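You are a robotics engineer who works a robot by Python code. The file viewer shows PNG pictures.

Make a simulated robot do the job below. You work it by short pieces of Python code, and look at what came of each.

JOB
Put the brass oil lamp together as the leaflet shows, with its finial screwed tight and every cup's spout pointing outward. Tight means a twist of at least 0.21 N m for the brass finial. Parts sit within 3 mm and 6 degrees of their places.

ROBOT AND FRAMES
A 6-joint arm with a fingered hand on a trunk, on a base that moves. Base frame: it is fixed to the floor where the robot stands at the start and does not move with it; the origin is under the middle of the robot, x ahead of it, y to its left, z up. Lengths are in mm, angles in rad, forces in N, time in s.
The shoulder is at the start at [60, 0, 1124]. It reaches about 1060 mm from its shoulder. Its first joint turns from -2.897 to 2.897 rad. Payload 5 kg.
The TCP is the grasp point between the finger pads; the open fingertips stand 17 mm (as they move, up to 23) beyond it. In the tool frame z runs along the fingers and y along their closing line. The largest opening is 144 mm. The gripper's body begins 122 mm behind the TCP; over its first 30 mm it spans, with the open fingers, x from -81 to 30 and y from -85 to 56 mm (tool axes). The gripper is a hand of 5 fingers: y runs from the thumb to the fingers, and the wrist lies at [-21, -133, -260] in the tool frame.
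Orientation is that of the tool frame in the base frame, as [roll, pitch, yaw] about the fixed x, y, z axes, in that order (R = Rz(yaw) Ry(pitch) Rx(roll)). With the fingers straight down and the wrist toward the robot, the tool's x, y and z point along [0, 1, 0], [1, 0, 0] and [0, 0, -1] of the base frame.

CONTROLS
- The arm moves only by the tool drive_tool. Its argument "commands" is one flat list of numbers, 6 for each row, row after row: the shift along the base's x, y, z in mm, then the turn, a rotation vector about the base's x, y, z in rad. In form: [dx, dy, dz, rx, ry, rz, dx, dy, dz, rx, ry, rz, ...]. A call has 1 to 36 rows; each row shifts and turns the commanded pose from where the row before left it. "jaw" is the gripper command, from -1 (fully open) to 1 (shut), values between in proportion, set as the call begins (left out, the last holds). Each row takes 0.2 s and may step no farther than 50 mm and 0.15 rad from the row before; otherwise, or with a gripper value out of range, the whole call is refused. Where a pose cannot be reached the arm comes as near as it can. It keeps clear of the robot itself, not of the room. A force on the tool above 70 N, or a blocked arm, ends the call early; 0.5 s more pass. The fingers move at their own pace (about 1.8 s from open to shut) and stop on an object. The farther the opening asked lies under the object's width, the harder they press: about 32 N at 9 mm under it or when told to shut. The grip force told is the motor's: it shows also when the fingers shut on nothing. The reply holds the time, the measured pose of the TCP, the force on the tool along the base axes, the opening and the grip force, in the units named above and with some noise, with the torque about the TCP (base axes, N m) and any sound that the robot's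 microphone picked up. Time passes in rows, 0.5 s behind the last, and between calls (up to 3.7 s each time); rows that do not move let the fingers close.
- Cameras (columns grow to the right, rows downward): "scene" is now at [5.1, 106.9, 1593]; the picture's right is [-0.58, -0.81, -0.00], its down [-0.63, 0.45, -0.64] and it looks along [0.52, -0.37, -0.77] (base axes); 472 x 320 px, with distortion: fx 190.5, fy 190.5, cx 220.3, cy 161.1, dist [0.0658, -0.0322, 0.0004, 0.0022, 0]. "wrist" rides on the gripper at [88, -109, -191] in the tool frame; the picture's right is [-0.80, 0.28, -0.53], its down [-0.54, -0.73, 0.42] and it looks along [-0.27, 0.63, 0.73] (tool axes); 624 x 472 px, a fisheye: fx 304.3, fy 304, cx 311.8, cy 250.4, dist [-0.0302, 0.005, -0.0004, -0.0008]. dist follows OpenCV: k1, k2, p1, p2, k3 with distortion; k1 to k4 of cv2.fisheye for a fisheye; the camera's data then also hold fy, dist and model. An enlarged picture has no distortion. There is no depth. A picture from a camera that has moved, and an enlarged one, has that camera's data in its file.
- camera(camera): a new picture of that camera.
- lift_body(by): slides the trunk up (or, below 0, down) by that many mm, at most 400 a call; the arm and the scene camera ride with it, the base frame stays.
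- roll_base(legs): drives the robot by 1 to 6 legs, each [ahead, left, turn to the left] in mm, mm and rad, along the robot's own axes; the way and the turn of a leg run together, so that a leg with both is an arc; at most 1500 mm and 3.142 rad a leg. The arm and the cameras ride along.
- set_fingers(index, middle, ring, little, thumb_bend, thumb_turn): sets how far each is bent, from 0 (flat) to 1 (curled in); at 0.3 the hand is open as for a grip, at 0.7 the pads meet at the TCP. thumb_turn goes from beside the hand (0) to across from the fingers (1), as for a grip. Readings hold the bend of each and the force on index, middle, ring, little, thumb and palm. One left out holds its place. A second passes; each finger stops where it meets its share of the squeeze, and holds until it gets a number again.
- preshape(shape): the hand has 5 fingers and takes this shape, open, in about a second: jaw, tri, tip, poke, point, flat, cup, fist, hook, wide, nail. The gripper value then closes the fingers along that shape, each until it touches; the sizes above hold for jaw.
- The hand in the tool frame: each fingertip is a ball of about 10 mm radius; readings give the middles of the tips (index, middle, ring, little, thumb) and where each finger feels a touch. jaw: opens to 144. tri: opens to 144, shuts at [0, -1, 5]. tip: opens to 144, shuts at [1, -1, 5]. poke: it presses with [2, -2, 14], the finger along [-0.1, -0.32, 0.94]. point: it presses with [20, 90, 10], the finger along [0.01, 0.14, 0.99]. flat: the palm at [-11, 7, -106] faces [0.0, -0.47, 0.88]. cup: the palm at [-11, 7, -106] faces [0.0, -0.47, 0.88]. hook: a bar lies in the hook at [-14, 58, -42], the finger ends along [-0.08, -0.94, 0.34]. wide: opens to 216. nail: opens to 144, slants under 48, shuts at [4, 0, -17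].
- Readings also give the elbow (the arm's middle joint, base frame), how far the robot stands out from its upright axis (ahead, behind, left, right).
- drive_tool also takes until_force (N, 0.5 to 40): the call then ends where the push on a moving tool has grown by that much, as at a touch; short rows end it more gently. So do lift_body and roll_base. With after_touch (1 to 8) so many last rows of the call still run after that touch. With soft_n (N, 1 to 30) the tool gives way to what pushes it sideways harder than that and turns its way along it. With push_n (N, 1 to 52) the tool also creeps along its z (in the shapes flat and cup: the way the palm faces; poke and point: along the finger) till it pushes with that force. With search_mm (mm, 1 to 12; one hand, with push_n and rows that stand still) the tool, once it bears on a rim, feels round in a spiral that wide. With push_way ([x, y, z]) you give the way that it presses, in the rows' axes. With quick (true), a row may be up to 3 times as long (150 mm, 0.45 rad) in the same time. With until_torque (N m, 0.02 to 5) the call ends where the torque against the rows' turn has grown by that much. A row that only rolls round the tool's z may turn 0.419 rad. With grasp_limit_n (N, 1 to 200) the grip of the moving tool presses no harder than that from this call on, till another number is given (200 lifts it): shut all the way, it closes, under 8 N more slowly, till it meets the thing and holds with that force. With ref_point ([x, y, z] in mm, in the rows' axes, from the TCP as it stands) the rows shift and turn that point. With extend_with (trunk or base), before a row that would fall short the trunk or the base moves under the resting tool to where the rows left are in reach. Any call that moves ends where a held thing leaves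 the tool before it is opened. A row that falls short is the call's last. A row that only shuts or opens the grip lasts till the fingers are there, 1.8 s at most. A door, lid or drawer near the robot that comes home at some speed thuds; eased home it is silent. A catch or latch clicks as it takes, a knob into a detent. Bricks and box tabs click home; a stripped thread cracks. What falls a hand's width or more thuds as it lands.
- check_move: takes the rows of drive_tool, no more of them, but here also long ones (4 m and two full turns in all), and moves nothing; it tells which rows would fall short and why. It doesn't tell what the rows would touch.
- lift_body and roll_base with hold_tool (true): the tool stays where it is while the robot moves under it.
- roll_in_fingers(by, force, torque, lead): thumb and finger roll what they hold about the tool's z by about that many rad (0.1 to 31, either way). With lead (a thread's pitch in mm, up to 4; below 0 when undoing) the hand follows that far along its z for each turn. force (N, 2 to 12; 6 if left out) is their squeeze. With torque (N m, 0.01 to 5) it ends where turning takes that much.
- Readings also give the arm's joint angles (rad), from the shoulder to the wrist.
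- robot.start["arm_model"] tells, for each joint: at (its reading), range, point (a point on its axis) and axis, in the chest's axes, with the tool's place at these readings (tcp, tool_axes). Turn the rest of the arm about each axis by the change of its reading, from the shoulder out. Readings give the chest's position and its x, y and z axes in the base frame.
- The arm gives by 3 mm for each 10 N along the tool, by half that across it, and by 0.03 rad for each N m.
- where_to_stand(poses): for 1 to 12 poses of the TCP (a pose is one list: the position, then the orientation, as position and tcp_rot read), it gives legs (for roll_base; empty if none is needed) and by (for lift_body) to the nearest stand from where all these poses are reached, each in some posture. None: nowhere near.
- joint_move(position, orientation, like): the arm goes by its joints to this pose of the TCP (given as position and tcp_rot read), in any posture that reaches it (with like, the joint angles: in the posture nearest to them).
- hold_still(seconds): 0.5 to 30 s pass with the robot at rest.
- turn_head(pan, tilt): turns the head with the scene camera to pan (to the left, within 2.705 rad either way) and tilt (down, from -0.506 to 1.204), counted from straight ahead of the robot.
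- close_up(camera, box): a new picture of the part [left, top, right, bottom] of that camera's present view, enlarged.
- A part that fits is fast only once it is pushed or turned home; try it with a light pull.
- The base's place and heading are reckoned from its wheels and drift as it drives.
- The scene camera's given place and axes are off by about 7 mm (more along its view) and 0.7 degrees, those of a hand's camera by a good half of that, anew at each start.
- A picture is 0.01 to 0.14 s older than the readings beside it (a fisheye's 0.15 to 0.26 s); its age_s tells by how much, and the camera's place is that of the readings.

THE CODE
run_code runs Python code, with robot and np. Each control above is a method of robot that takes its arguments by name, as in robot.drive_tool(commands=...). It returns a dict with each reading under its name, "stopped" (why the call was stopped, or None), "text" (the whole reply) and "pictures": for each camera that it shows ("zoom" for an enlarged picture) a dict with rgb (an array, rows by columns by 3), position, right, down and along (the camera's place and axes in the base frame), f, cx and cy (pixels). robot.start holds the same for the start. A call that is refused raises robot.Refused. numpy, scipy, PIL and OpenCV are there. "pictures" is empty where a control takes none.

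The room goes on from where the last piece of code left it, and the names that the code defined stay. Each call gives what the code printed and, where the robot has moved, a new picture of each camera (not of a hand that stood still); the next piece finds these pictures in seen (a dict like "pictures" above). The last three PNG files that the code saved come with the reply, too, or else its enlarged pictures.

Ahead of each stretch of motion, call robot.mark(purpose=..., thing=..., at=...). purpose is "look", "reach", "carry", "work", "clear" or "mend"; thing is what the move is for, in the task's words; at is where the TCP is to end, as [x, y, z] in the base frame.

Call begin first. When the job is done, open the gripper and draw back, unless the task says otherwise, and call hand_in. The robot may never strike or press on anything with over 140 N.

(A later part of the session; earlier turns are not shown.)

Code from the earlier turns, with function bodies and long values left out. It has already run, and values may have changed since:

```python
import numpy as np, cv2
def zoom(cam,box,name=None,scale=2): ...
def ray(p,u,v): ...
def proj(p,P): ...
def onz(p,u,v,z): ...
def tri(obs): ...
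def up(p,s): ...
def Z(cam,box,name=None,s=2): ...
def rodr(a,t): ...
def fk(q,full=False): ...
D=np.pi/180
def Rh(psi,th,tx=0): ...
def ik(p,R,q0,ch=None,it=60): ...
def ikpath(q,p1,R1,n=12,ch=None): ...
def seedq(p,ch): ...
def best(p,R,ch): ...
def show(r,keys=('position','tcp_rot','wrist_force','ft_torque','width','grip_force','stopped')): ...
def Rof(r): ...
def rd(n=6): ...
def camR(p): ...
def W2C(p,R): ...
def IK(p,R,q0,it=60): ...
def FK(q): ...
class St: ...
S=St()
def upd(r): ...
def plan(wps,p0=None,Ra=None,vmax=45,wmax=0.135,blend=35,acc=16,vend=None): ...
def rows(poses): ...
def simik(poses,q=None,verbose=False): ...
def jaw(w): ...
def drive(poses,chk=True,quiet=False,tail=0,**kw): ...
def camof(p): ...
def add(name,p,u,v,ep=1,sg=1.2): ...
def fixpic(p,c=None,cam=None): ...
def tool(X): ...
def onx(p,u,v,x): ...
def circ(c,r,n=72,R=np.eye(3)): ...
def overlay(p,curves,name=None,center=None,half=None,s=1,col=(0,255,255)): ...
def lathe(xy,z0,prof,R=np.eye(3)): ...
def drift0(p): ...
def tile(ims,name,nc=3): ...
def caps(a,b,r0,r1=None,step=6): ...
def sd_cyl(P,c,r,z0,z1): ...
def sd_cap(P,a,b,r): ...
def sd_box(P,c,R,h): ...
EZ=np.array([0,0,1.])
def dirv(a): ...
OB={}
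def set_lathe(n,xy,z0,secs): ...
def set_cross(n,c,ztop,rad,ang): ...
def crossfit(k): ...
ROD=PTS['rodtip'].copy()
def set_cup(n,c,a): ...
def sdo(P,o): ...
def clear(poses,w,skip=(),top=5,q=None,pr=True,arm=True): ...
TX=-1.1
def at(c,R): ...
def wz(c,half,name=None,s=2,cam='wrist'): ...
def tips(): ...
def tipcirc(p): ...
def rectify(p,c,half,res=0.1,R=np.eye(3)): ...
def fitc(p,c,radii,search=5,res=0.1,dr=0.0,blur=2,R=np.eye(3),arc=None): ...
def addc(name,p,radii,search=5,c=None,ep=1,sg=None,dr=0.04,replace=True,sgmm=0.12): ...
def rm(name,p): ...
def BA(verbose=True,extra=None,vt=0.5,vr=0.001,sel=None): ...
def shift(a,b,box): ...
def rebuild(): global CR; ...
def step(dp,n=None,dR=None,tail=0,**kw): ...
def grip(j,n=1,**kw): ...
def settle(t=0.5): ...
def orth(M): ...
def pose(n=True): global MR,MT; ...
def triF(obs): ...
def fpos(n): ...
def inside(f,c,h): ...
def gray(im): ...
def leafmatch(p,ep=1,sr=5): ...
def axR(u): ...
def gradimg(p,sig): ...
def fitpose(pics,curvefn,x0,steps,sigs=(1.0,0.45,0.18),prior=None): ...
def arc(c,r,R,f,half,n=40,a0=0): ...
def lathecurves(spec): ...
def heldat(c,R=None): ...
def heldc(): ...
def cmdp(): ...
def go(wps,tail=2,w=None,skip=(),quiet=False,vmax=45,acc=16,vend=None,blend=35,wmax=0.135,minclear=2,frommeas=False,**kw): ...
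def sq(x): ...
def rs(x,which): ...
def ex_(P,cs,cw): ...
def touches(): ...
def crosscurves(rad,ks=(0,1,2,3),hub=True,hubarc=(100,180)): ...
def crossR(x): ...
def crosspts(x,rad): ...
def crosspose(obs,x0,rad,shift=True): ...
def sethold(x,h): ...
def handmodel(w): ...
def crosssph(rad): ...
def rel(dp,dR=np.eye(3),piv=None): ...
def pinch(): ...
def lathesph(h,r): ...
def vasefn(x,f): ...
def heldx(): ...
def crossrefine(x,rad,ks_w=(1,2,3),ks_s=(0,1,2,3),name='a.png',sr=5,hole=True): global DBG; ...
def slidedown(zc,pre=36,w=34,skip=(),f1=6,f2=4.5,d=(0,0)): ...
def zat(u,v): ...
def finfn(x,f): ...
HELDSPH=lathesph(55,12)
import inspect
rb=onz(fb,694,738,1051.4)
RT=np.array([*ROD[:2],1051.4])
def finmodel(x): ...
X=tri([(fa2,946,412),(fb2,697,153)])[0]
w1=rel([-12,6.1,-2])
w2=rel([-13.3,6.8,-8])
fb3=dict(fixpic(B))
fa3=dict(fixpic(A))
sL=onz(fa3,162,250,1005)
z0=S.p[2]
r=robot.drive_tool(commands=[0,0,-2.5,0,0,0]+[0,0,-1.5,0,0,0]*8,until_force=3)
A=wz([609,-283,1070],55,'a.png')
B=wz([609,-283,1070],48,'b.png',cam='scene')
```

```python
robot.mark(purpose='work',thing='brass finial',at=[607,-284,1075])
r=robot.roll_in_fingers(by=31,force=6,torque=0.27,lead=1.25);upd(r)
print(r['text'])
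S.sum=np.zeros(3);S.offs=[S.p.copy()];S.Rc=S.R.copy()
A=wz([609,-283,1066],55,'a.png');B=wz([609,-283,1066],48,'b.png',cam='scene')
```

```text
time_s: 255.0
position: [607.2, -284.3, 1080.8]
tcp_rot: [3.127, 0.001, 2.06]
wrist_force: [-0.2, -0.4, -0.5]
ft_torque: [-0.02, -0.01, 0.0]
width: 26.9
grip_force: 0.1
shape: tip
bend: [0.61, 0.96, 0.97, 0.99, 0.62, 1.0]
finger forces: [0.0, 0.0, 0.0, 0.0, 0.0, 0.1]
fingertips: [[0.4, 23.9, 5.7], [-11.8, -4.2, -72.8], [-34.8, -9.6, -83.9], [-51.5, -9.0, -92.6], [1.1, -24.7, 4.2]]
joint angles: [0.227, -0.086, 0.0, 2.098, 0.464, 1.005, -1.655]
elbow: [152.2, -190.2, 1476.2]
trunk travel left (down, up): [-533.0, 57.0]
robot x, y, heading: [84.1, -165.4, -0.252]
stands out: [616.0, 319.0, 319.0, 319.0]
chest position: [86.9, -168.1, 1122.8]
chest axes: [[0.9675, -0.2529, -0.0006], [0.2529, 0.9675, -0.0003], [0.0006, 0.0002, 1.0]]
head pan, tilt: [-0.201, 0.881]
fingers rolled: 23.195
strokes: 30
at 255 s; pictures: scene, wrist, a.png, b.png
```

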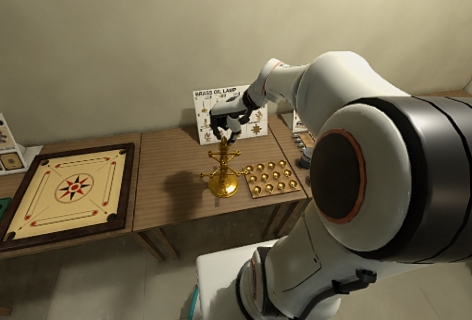

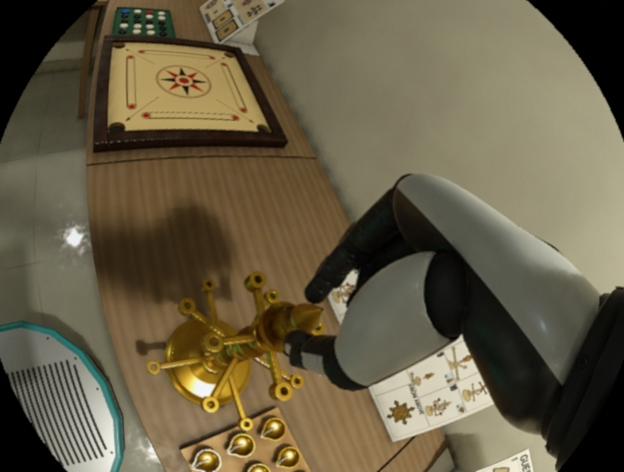

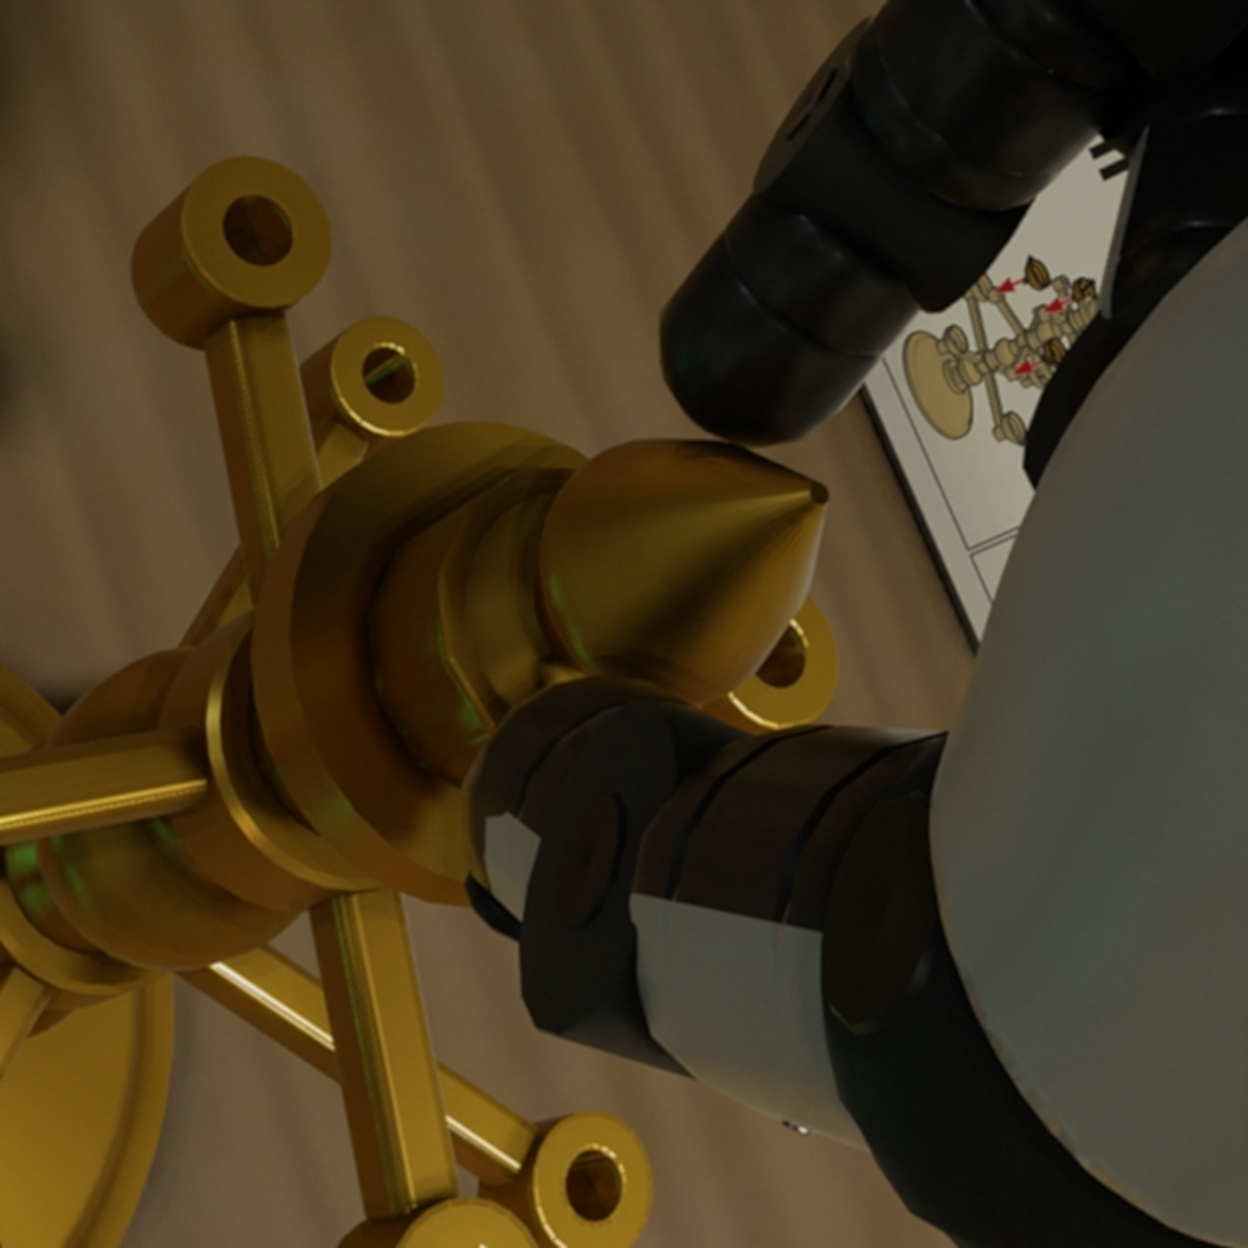

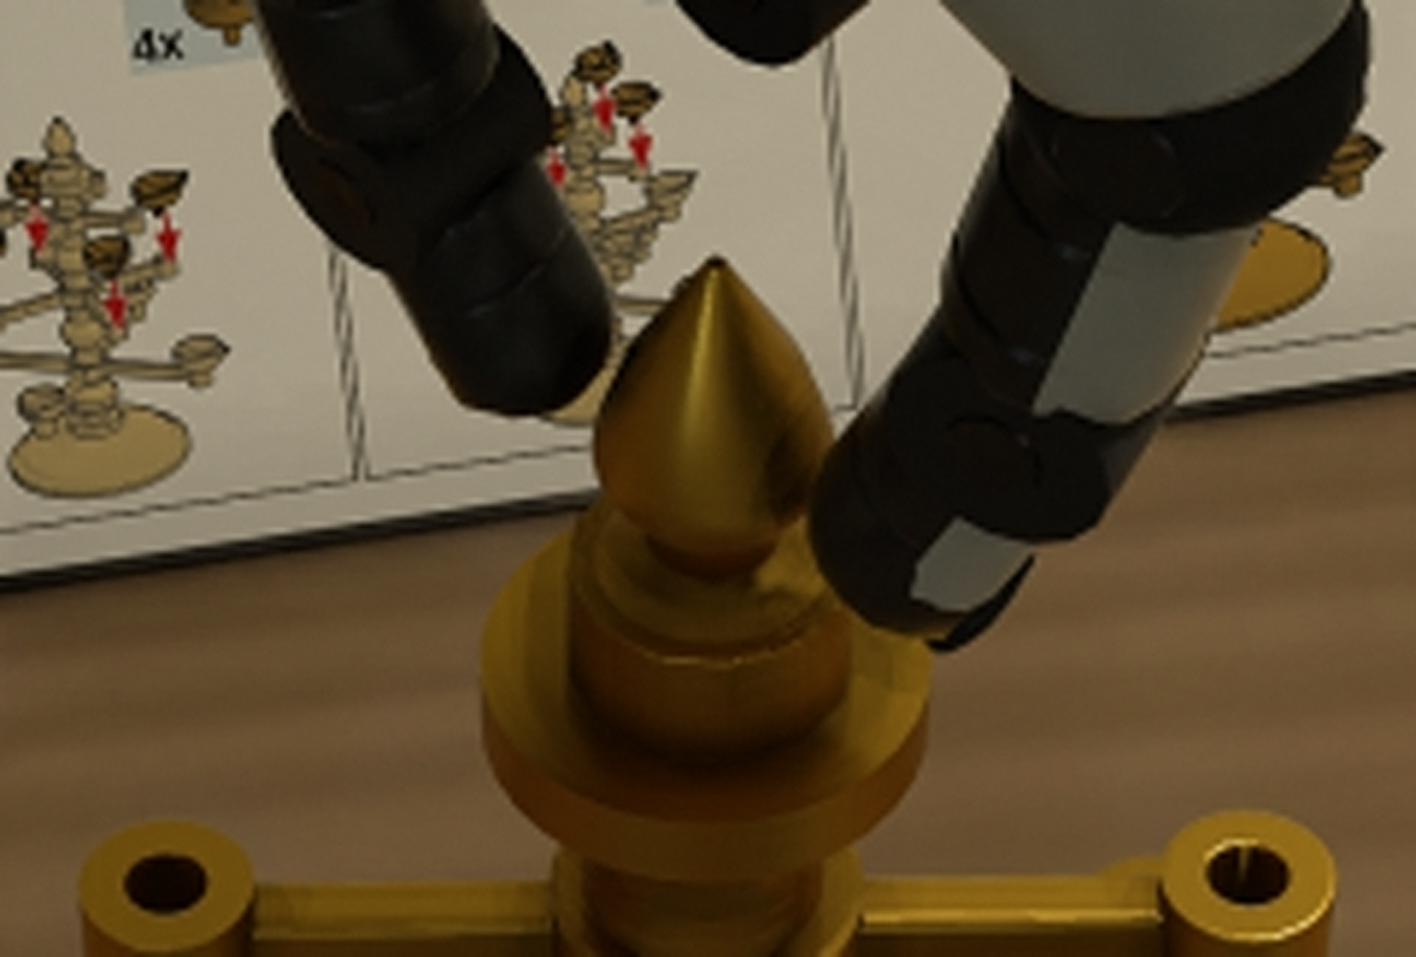

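```python
fb4=dict(fixpic(B));fb4['position']=fb4['position']+RT-rb
o,d=ray(fb4,716,261);t=((RT-o)[:2]@d[:2])/(d[:2]@d[:2]);print('tip',o+t*d)
robot.mark(purpose='work',thing='brass finial',at=[607,-284,1076])
r=robot.drive_tool(commands=[0,0,-4.5,0,0,0]);upd(r);print(r['position'],r['width'],r['finger forces'],r['wrist_force'])
r=robot.roll_in_fingers(by=20,force=6,torque=0.27,lead=1.25);upd(r)
print(r['text'])
S.sum=np.zeros(3);S.offs=[S.p.copy()];S.Rc=S.R.copy()
A=wz([609,-283,1066],55,'a.png');B=wz([609,-283,1066],48,'b.png',cam='scene')
```

```text
tip [ 609.07 -282.37 1095.44]
[607.5, -283.8, 1075.6] 28.6 [0.0, 0.1, 0.1, 0.0, 0.0, 0.1] [0.0, -0.3, -0.3]
time_s: 328.2
position: [610.0, -276.2, 1068.8]
tcp_rot: [3.135, -0.013, 1.871]
wrist_force: [-0.1, -0.3, -0.6]
mean force: [0.21, 1.53, -0.31]
ft_torque: [0.01, -0.01, -0.04]
width: 49.2
grip_force: 0.1
shape: tip
bend: [0.55, 0.93, 0.95, 0.96, 0.56, 1.0]
finger forces: [0.0, 0.0, 0.0, 0.1, 0.1, 0.0]
fingertips: [[0.5, 35.7, 6.8], [-13.0, -5.2, -67.9], [-34.1, -10.5, -79.0], [-51.7, -10.6, -87.5], [-0.2, -36.1, 3.6]]
joint angles: [0.171, -0.126, 0.0, 2.168, 0.468, 0.826, -1.379]
elbow: [135.3, -181.2, 1479.5]
trunk travel left (down, up): [-533.0, 57.0]
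robot x, y, heading: [84.1, -165.4, -0.252]
stands out: [610.0, 319.0, 319.0, 319.0]
chest position: [86.9, -168.0, 1122.8]
chest axes: [[0.9675, -0.2529, -0.0005], [0.2529, 0.9675, -0.0003], [0.0006, 0.0002, 1.0]]
head pan, tilt: [-0.201, 0.881]
fingers rolled: 6.772
strokes: 8
at 328 s; pictures: scene, wrist, a.png, b.png
```

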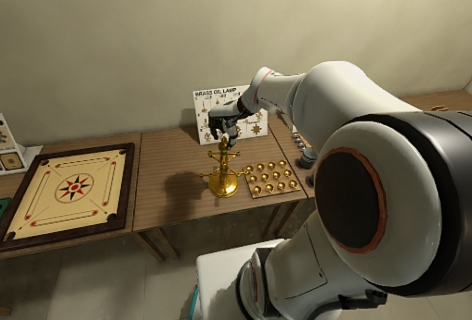

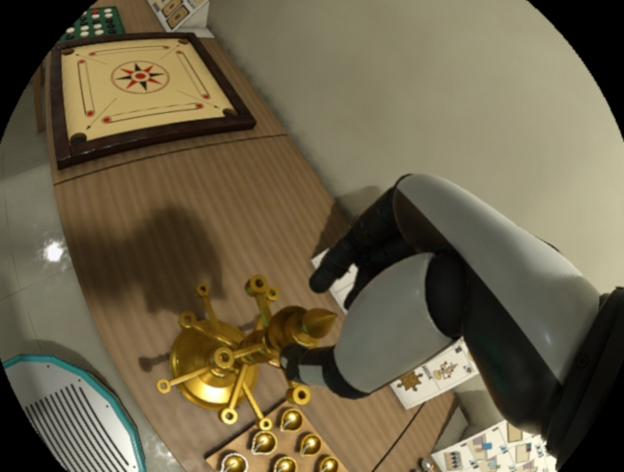

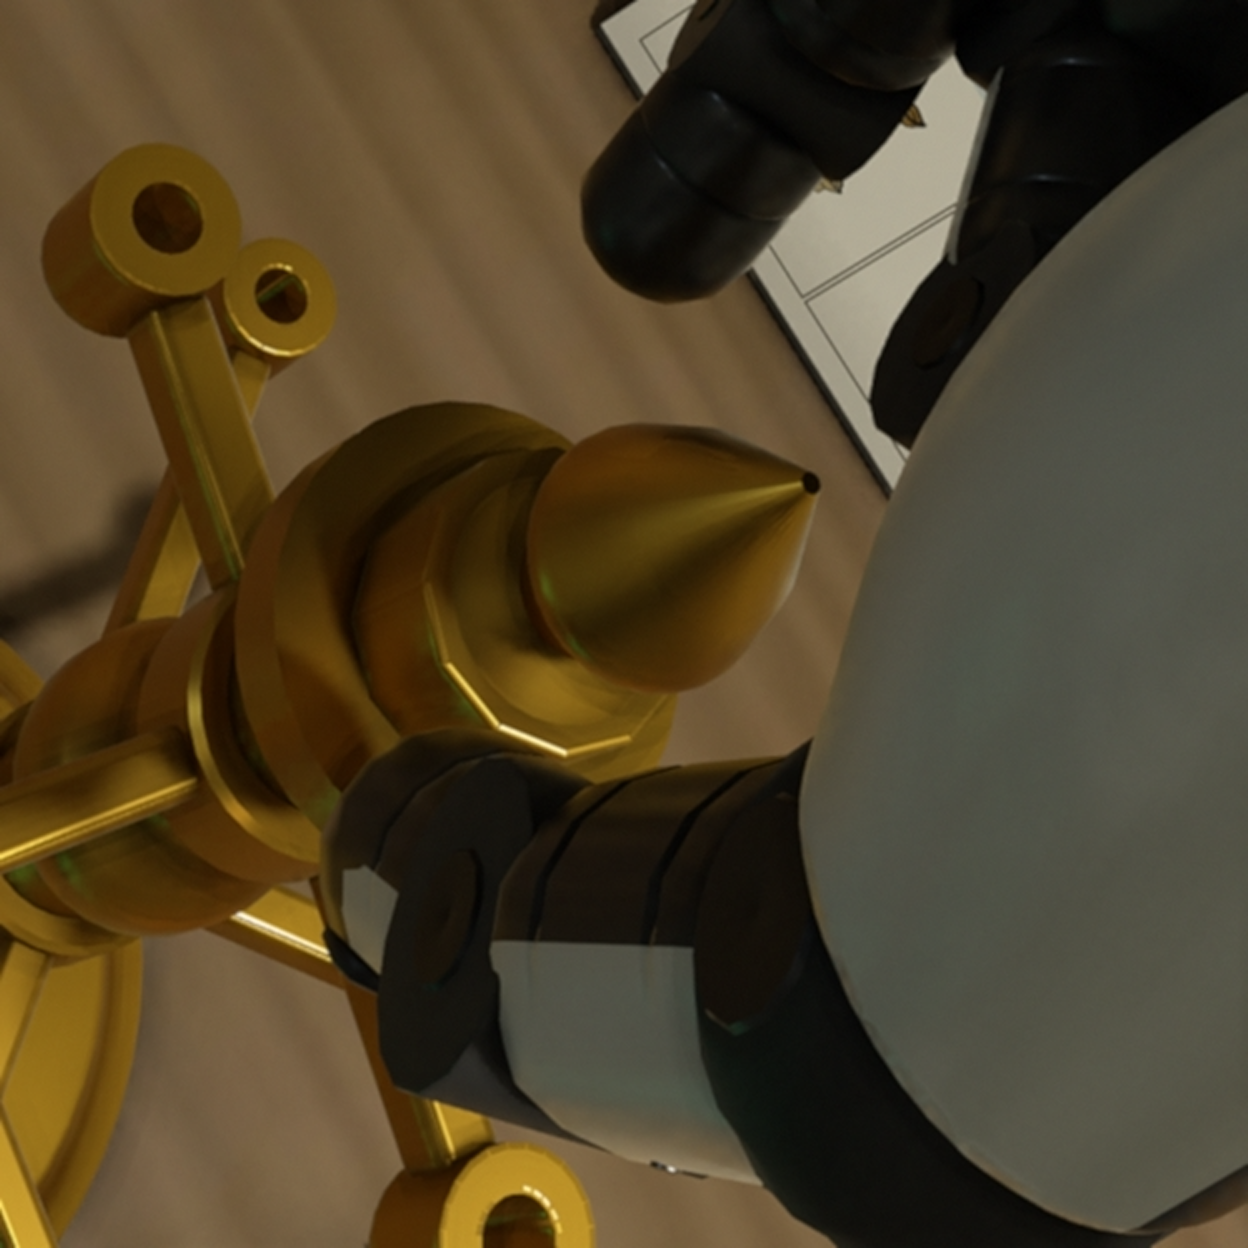

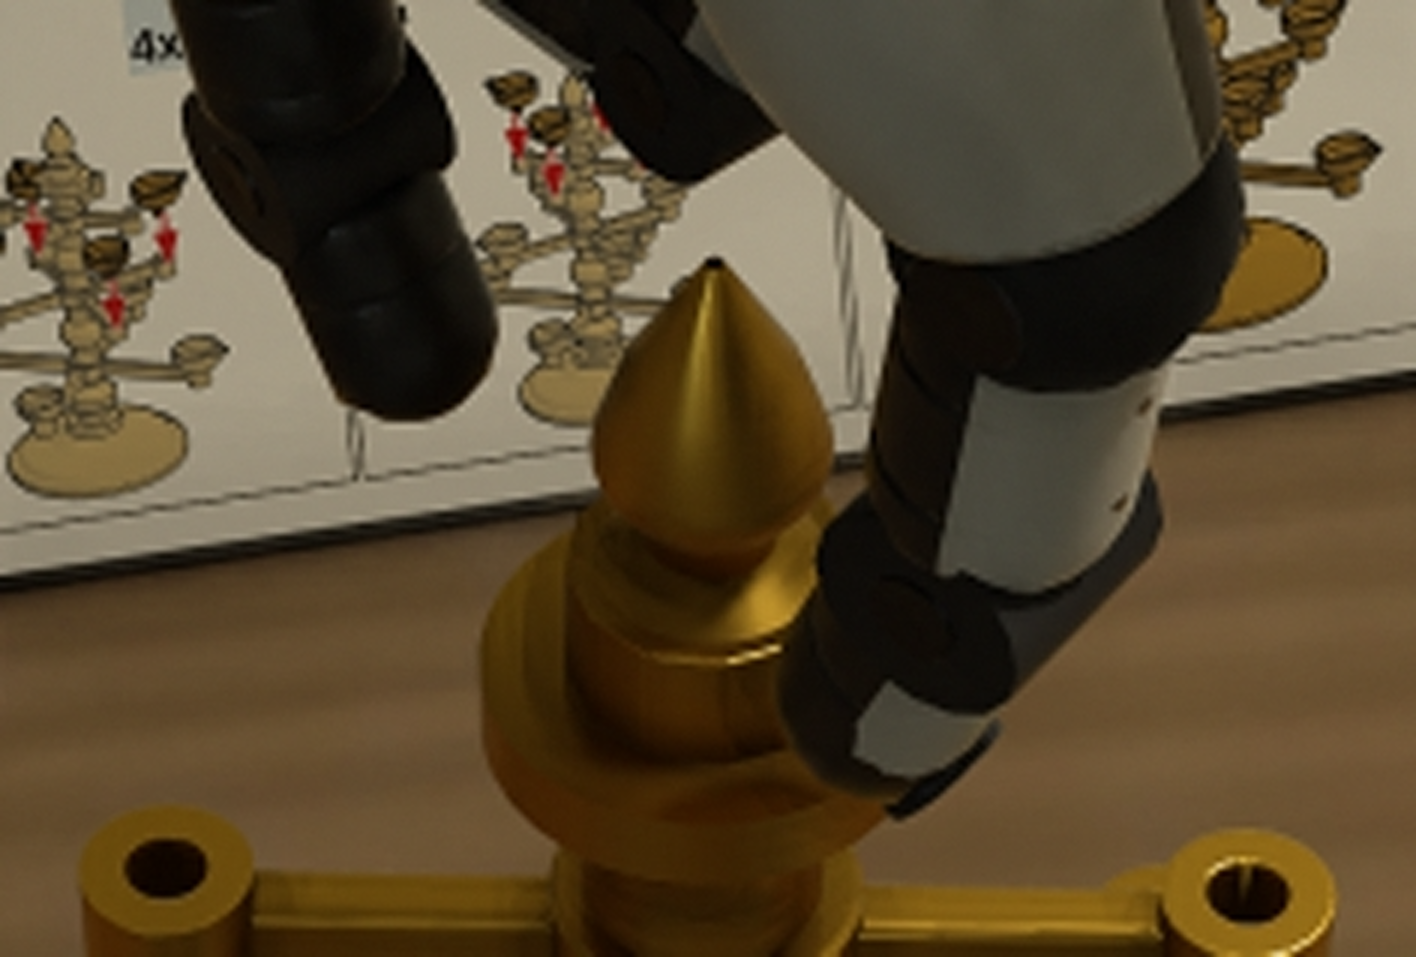

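```python
print({k:v for k,v in r.items() if k not in('pictures','text')})
W=wz([609,-283,900],150,'a.png');Bs=wz([609,-283,920],190,'b.png',cam='scene')
```

```text
{'stopped': None, 'time_s': 328.2, 'position': [610.0, -276.2, 1068.8], 'tcp_rot': [3.135, -0.013, 1.871], 'wrist_force': [-0.1, -0.3, -0.6], 'mean force': [0.21, 1.53, -0.31], 'ft_torque': [0.01, -0.01, -0.04], 'width': 49.2, 'grip_force': 0.1, 'shape': 'tip', 'bend': [0.55, 0.93, 0.95, 0.96, 0.56, 1.0], 'finger forces': [0.0, 0.0, 0.0, 0.1, 0.1, 0.0], 'fingertips': [[0.5, 35.7, 6.8], [-13.0, -5.2, -67.9], [-34.1, -10.5, -79.0], [-51.7, -10.6, -87.5], [-0.2, -36.1, 3.6]], 'joint angles': [0.171, -0.126, 0.0, 2.168, 0.468, 0.826, -1.379], 'elbow': [135.3, -181.2, 1479.5], 'trunk travel left (down, up)': [-533.0, 57.0], 'robot x, y, heading': [84.1, -165.4, -0.252], 'stands out': [610.0, 319.0, 319.0, 319.0], 'chest position': [86.9, -168.0, 1122.8], 'chest axes': [[0.9675, -0.2529, -0.0005], [0.2529, 0.9675, -0.0003], [0.0006, 0.0002, 1.0]], 'head pan, tilt': [-0.201, 0.881], 'fingers rolled': 6.772, 'strokes': 8}
at 328 s; pictures: a.png, b.png
```

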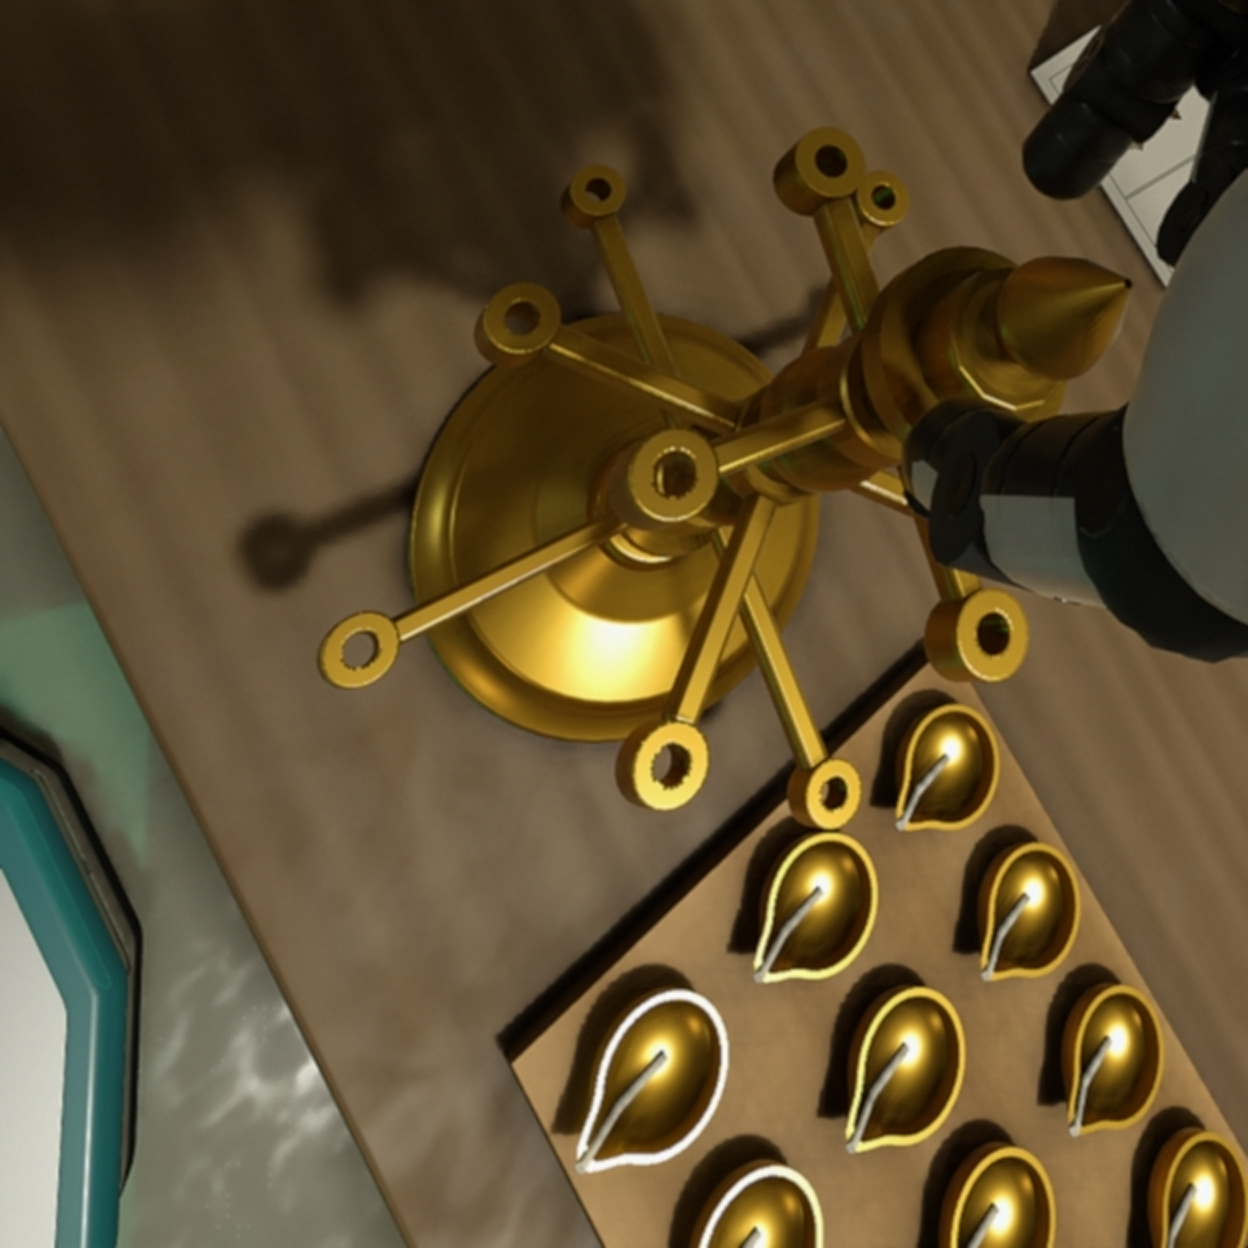

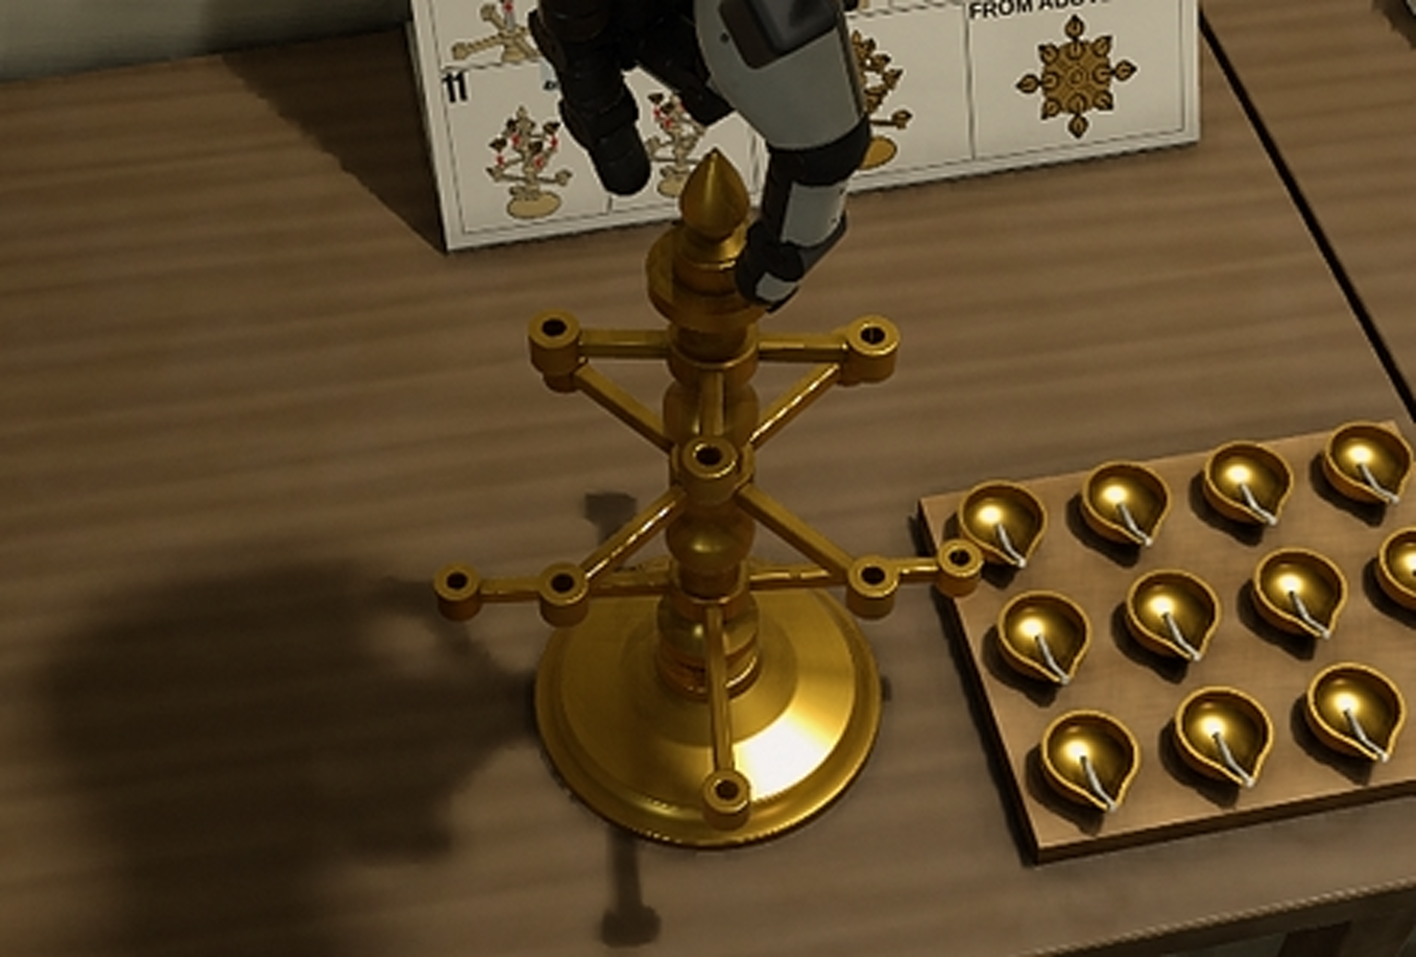

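```python
TIER={'L':(105,858,-21.7),'M':(82,931.5,23.2),'S':(58,1005,-21.7)}
def sock(t,k,yaw=None):
    rad,z,a=TIER[t];a=a if yaw is None else yaw
    return np.array([*(ROD[:2]+rad*dirv(a+90*k)[:2]),z])
def measure(t,ks,cam,yaw=None,search=6):
    out={};dbg=[]
    for k in ks:
        c=sock(t,k,yaw);p=wz(c,22 if cam=='wrist' else 45,cam=cam)
        X,d,kk=fitc(p,c,[9.3,5.0] if cam=='wrist' else [9.5,4.1],search,dr=.02);out[k]=X;dbg.append(d)
    return out,dbg
def yawfit(t,o):
    rad,z,a=TIER[t];ks=list(o);P=np.array([o[k][:2] for k in ks]);Q=np.array([rad*dirv(90*k)[:2] for k in ks])
    p=P-P.mean(0);q=Q-Q.mean(0);y=np.arctan2((q[:,0]*p[:,1]-q[:,1]*p[:,0]).sum(),(p*q).sum())
    Rr=rodr(EZ,y)[:2,:2];c=P.mean(0)-Rr@Q.mean(0)
    return round(y/D,2),c.round(1),np.abs(P-(Q@Rr.T+c)).max().round(2)
DB=[]
for t,yw in (('L',None),('M',21),('S',-28)):
    for cam,ks in (('wrist',(1,2,3) if t!='M' else (0,1,2)),('scene',(1,2,3) if t!='M' else (1,2))):
        o,d=measure(t,ks,cam,yw);DB+=d;print(t,cam,yawfit(t,o))
tile(DB,'a.png',6);
```

```text
L wrist (np.float64(-22.91), array([ 609.1, -282.2]), np.float64(0.23))
L scene (np.float64(-22.78), array([ 608.9, -282.6]), np.float64(0.16))
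M wrist (np.float64(20.61), array([ 609.3, -282.5]), np.float64(0.48))
M scene (np.float64(20.73), array([ 609.2, -283.3]), np.float64(0.09))
S wrist (np.float64(-28.04), array([ 609.2, -282.4]), np.float64(0.28))
S scene (np.float64(-27.95), array([ 609.5, -283.2]), np.float64(0.21))
at 328 s; pictures: a.png
```

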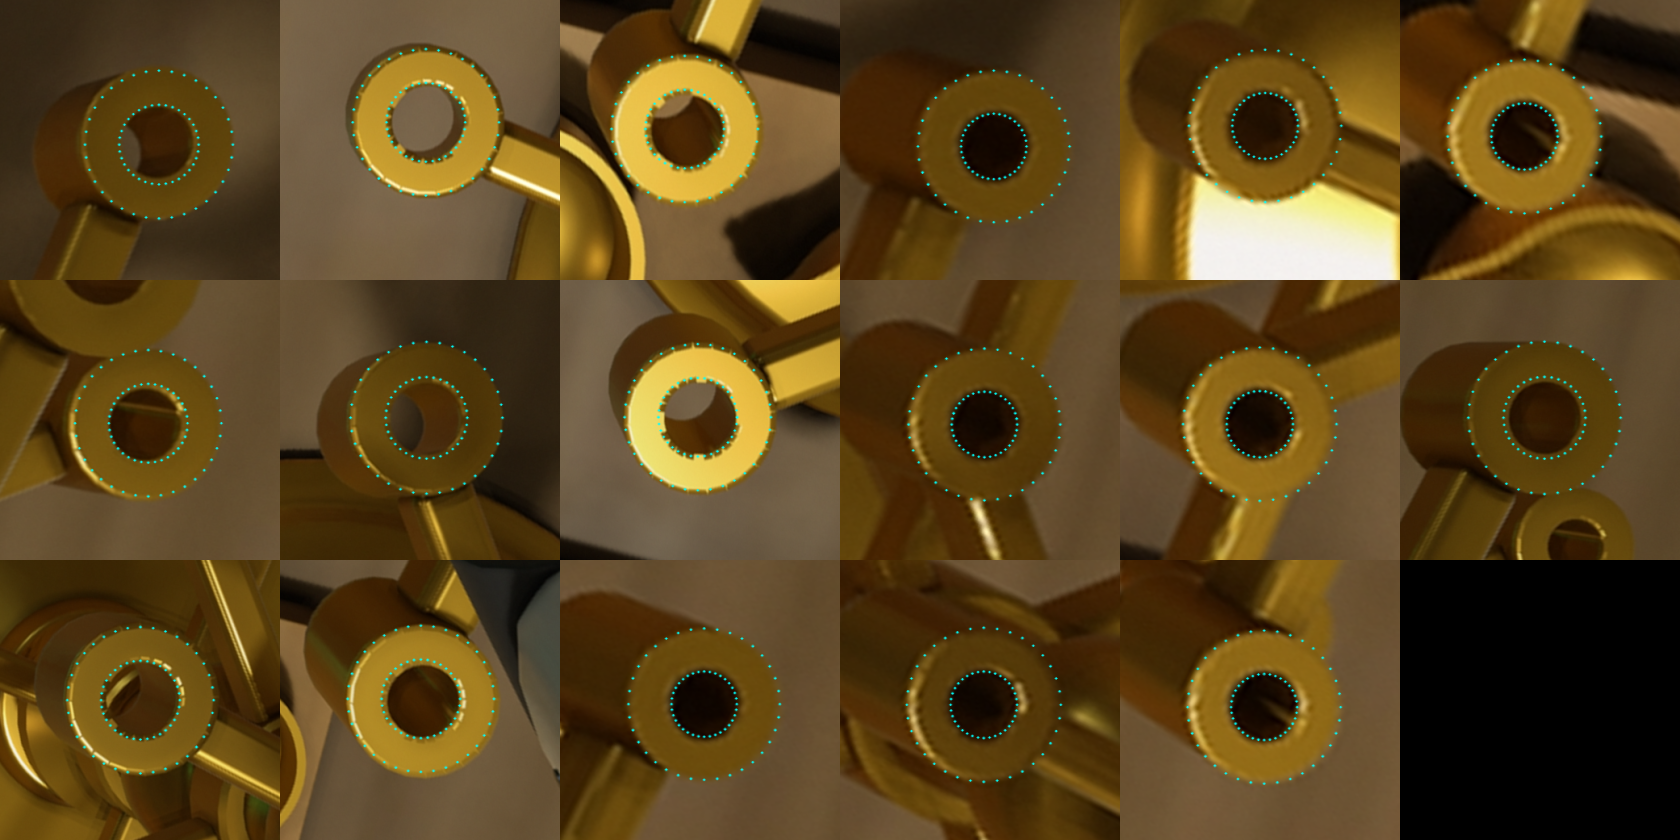

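```python
fA=fixpic(A)
o,d=ray(fA,811,484);t=((RT-o)[:2]@d[:2])/(d[:2]@d[:2]);print('tip',o+t*d)
for z in (1053.4,1054.4):
    V=np.array([onz(fA,u,v,z) for u,v in ((429,585),(447,664),(497,725),(566,754),(629,737))])
    print(z,np.hypot(*(V-RT)[:,:2].T),np.degrees(np.arctan2((V-RT)[:,1],(V-RT)[:,0])))
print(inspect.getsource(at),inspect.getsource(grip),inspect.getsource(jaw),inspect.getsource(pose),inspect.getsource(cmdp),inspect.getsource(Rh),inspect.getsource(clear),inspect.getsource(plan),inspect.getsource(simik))
for psi in (60,45,30,15,0,-10):
    print(psi,simik(plan([at([*ROD[:2],1049],Rh(psi,0,TX))],p0=S.p,Ra=S.R))[1:])
```

```text
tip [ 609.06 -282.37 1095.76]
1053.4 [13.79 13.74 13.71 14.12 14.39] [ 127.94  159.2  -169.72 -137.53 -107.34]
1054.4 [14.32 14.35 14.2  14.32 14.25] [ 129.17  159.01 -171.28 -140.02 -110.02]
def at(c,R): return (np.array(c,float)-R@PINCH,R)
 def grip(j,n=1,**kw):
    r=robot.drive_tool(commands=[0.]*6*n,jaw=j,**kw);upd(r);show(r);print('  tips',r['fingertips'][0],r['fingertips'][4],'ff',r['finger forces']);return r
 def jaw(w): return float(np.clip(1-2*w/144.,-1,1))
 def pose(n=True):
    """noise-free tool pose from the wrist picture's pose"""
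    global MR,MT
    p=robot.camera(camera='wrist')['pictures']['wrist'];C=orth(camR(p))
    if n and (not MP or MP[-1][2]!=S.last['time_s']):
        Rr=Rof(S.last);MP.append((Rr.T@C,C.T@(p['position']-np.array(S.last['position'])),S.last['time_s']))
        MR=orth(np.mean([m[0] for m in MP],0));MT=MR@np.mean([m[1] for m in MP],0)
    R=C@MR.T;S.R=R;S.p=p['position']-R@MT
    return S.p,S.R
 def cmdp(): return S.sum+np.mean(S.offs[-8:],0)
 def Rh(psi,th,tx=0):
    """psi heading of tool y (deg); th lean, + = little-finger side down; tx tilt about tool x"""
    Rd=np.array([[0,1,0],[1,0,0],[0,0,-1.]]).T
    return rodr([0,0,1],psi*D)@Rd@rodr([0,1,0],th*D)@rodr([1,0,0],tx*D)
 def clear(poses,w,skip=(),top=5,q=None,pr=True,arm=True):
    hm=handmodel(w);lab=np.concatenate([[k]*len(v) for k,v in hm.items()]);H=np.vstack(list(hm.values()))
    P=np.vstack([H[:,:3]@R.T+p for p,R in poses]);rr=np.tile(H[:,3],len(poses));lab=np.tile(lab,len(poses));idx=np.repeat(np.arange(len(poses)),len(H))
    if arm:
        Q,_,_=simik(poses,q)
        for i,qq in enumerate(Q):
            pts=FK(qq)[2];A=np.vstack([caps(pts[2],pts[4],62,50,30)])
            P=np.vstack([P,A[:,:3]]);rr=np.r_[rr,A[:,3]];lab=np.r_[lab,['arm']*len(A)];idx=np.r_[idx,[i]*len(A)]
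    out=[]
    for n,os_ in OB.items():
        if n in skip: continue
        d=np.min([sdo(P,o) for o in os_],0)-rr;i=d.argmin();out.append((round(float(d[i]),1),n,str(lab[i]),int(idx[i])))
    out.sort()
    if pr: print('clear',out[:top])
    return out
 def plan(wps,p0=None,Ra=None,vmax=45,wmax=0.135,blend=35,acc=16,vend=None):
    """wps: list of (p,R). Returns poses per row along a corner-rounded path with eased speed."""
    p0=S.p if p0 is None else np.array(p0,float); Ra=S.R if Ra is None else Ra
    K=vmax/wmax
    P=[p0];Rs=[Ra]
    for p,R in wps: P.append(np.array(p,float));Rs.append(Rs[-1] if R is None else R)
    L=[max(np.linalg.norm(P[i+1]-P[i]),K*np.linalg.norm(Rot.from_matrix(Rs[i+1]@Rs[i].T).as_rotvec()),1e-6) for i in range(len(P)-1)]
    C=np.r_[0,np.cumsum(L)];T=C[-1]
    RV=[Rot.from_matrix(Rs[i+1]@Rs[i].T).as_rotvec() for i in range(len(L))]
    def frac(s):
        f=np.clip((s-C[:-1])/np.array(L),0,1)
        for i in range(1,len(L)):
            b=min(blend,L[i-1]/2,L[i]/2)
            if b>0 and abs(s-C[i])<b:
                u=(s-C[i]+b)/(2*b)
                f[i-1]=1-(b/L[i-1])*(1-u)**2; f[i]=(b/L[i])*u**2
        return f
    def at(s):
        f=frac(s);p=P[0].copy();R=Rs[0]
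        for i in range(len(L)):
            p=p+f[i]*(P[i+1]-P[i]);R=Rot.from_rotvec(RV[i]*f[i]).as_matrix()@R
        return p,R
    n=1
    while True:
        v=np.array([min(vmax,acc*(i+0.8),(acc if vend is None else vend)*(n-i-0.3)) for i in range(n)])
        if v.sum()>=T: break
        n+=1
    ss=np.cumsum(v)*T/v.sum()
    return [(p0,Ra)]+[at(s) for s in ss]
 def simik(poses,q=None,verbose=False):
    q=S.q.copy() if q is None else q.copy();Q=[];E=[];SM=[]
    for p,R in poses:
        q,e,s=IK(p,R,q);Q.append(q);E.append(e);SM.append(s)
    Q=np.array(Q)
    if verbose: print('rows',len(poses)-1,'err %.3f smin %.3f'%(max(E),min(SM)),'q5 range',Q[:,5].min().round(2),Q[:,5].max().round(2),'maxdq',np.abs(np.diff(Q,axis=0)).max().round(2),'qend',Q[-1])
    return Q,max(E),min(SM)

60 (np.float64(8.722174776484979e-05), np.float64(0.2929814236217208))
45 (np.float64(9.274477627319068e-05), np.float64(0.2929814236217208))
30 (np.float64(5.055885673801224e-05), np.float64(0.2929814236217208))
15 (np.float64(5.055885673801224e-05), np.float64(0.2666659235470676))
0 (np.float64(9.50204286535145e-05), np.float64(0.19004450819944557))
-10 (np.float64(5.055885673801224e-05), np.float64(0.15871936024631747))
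at 328 s; pictures: none, as the robot has not moved
```

```python
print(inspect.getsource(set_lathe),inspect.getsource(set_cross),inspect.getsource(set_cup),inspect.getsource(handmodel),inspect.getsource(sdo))
print({k:OB[k] for k in ('s_cap','s_S')}, HELDSPH is None)
HELDSPH=None
pose();S.sum=np.zeros(3);S.offs=[S.p.copy()];S.Rc=S.R.copy()
Rg=Rh(54.5,0,TX)
wps=[at([609.0,-282.2,1060],Rh(30,0,TX)),at([609.0,-282.6,1049],Rg)]
ps=plan(wps,vmax=20,acc=8,wmax=.13,blend=10);clear(ps,49)
```

```text
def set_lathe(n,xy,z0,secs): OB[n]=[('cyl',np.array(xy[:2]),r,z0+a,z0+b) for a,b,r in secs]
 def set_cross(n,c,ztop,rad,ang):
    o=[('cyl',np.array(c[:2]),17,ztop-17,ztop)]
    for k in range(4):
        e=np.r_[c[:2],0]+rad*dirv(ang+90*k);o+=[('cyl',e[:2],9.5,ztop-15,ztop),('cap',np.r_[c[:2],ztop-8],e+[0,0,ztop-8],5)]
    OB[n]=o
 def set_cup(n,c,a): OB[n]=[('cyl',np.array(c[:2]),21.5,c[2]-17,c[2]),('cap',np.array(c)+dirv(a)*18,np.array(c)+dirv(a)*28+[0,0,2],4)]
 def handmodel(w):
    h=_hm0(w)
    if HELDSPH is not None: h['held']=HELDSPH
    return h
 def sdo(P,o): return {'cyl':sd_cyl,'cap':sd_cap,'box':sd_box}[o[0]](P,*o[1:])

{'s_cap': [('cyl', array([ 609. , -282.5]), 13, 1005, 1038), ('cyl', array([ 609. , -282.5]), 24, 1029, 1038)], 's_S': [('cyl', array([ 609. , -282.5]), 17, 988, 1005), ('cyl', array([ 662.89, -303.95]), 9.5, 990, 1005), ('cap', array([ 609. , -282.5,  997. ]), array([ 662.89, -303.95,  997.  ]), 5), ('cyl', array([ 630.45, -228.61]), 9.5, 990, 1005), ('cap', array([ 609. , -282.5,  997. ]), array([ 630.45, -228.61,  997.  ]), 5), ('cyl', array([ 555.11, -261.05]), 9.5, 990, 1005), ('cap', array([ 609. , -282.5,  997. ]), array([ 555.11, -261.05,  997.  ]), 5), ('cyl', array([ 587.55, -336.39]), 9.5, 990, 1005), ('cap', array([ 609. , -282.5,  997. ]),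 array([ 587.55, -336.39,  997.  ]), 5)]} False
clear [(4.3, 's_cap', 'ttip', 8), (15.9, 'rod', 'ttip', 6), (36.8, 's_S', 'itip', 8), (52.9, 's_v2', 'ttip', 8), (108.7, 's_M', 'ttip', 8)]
at 328 s; pictures: none, as the robot has not moved
```

```python
set_lathe('s_fin',ROD,1040.5,[(0,14,14.5),(14,42,12),(42,55,6)])
robot.mark(purpose='reach',thing='brass finial',at=list(wps[-1][0]))
r=go(wps,tail=2,w=49,vmax=20,acc=8,wmax=.13,blend=10,jaw=jaw(44),grasp_limit_n=24)
A=wz([609,-283,1060],55,'a.png');B=wz([609,-283,1060],48,'b.png',cam='scene')
print(r['fingertips'],pinch())
```

```text
clear [(-4.4, 's_fin', 'curled', 8), (4.3, 's_cap', 'ttip', 8), (15.9, 'rod', 'ttip', 6)]
Traceback (most recent call last):
  File "code105", line 4, in <module>
    r=go(wps,tail=2,w=49,vmax=20,acc=8,wmax=.13,blend=10,jaw=jaw(44),grasp_limit_n=24)
  File "code39", line 9, in go
    c=clear(ps,w,skip,top=3);assert c[0][0]>minclear,'too close'
                                    ^^^^^^^^^^^^^^^^
AssertionError: too close
at 328 s; pictures: none, as the robot has not moved
```

```python
hm=handmodel(49)
cur=hm['curled']
A2=wz([609,-283,1110],70);B2=wz([609,-283,1110],70,cam='scene')
def sph(p,Hs):
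    f=fixpic(p);out=[]
    for h in Hs:
        c=S.p+S.R@h[:3];d=c-f['position'];d/=np.linalg.norm(d);e1=np.cross(d,[0,0,1]);e1/=np.linalg.norm(e1);e2=np.cross(d,e1)
        t=np.linspace(0,2*np.pi,30);out.append(c+h[3]*(np.cos(t)[:,None]*e1+np.sin(t)[:,None]*e2))
    return out
overlay(A2,sph(A2,cur),'a.png');overlay(B2,sph(B2,cur),'b.png');
```

```text
at 328 s; pictures: a.png, b.png
```

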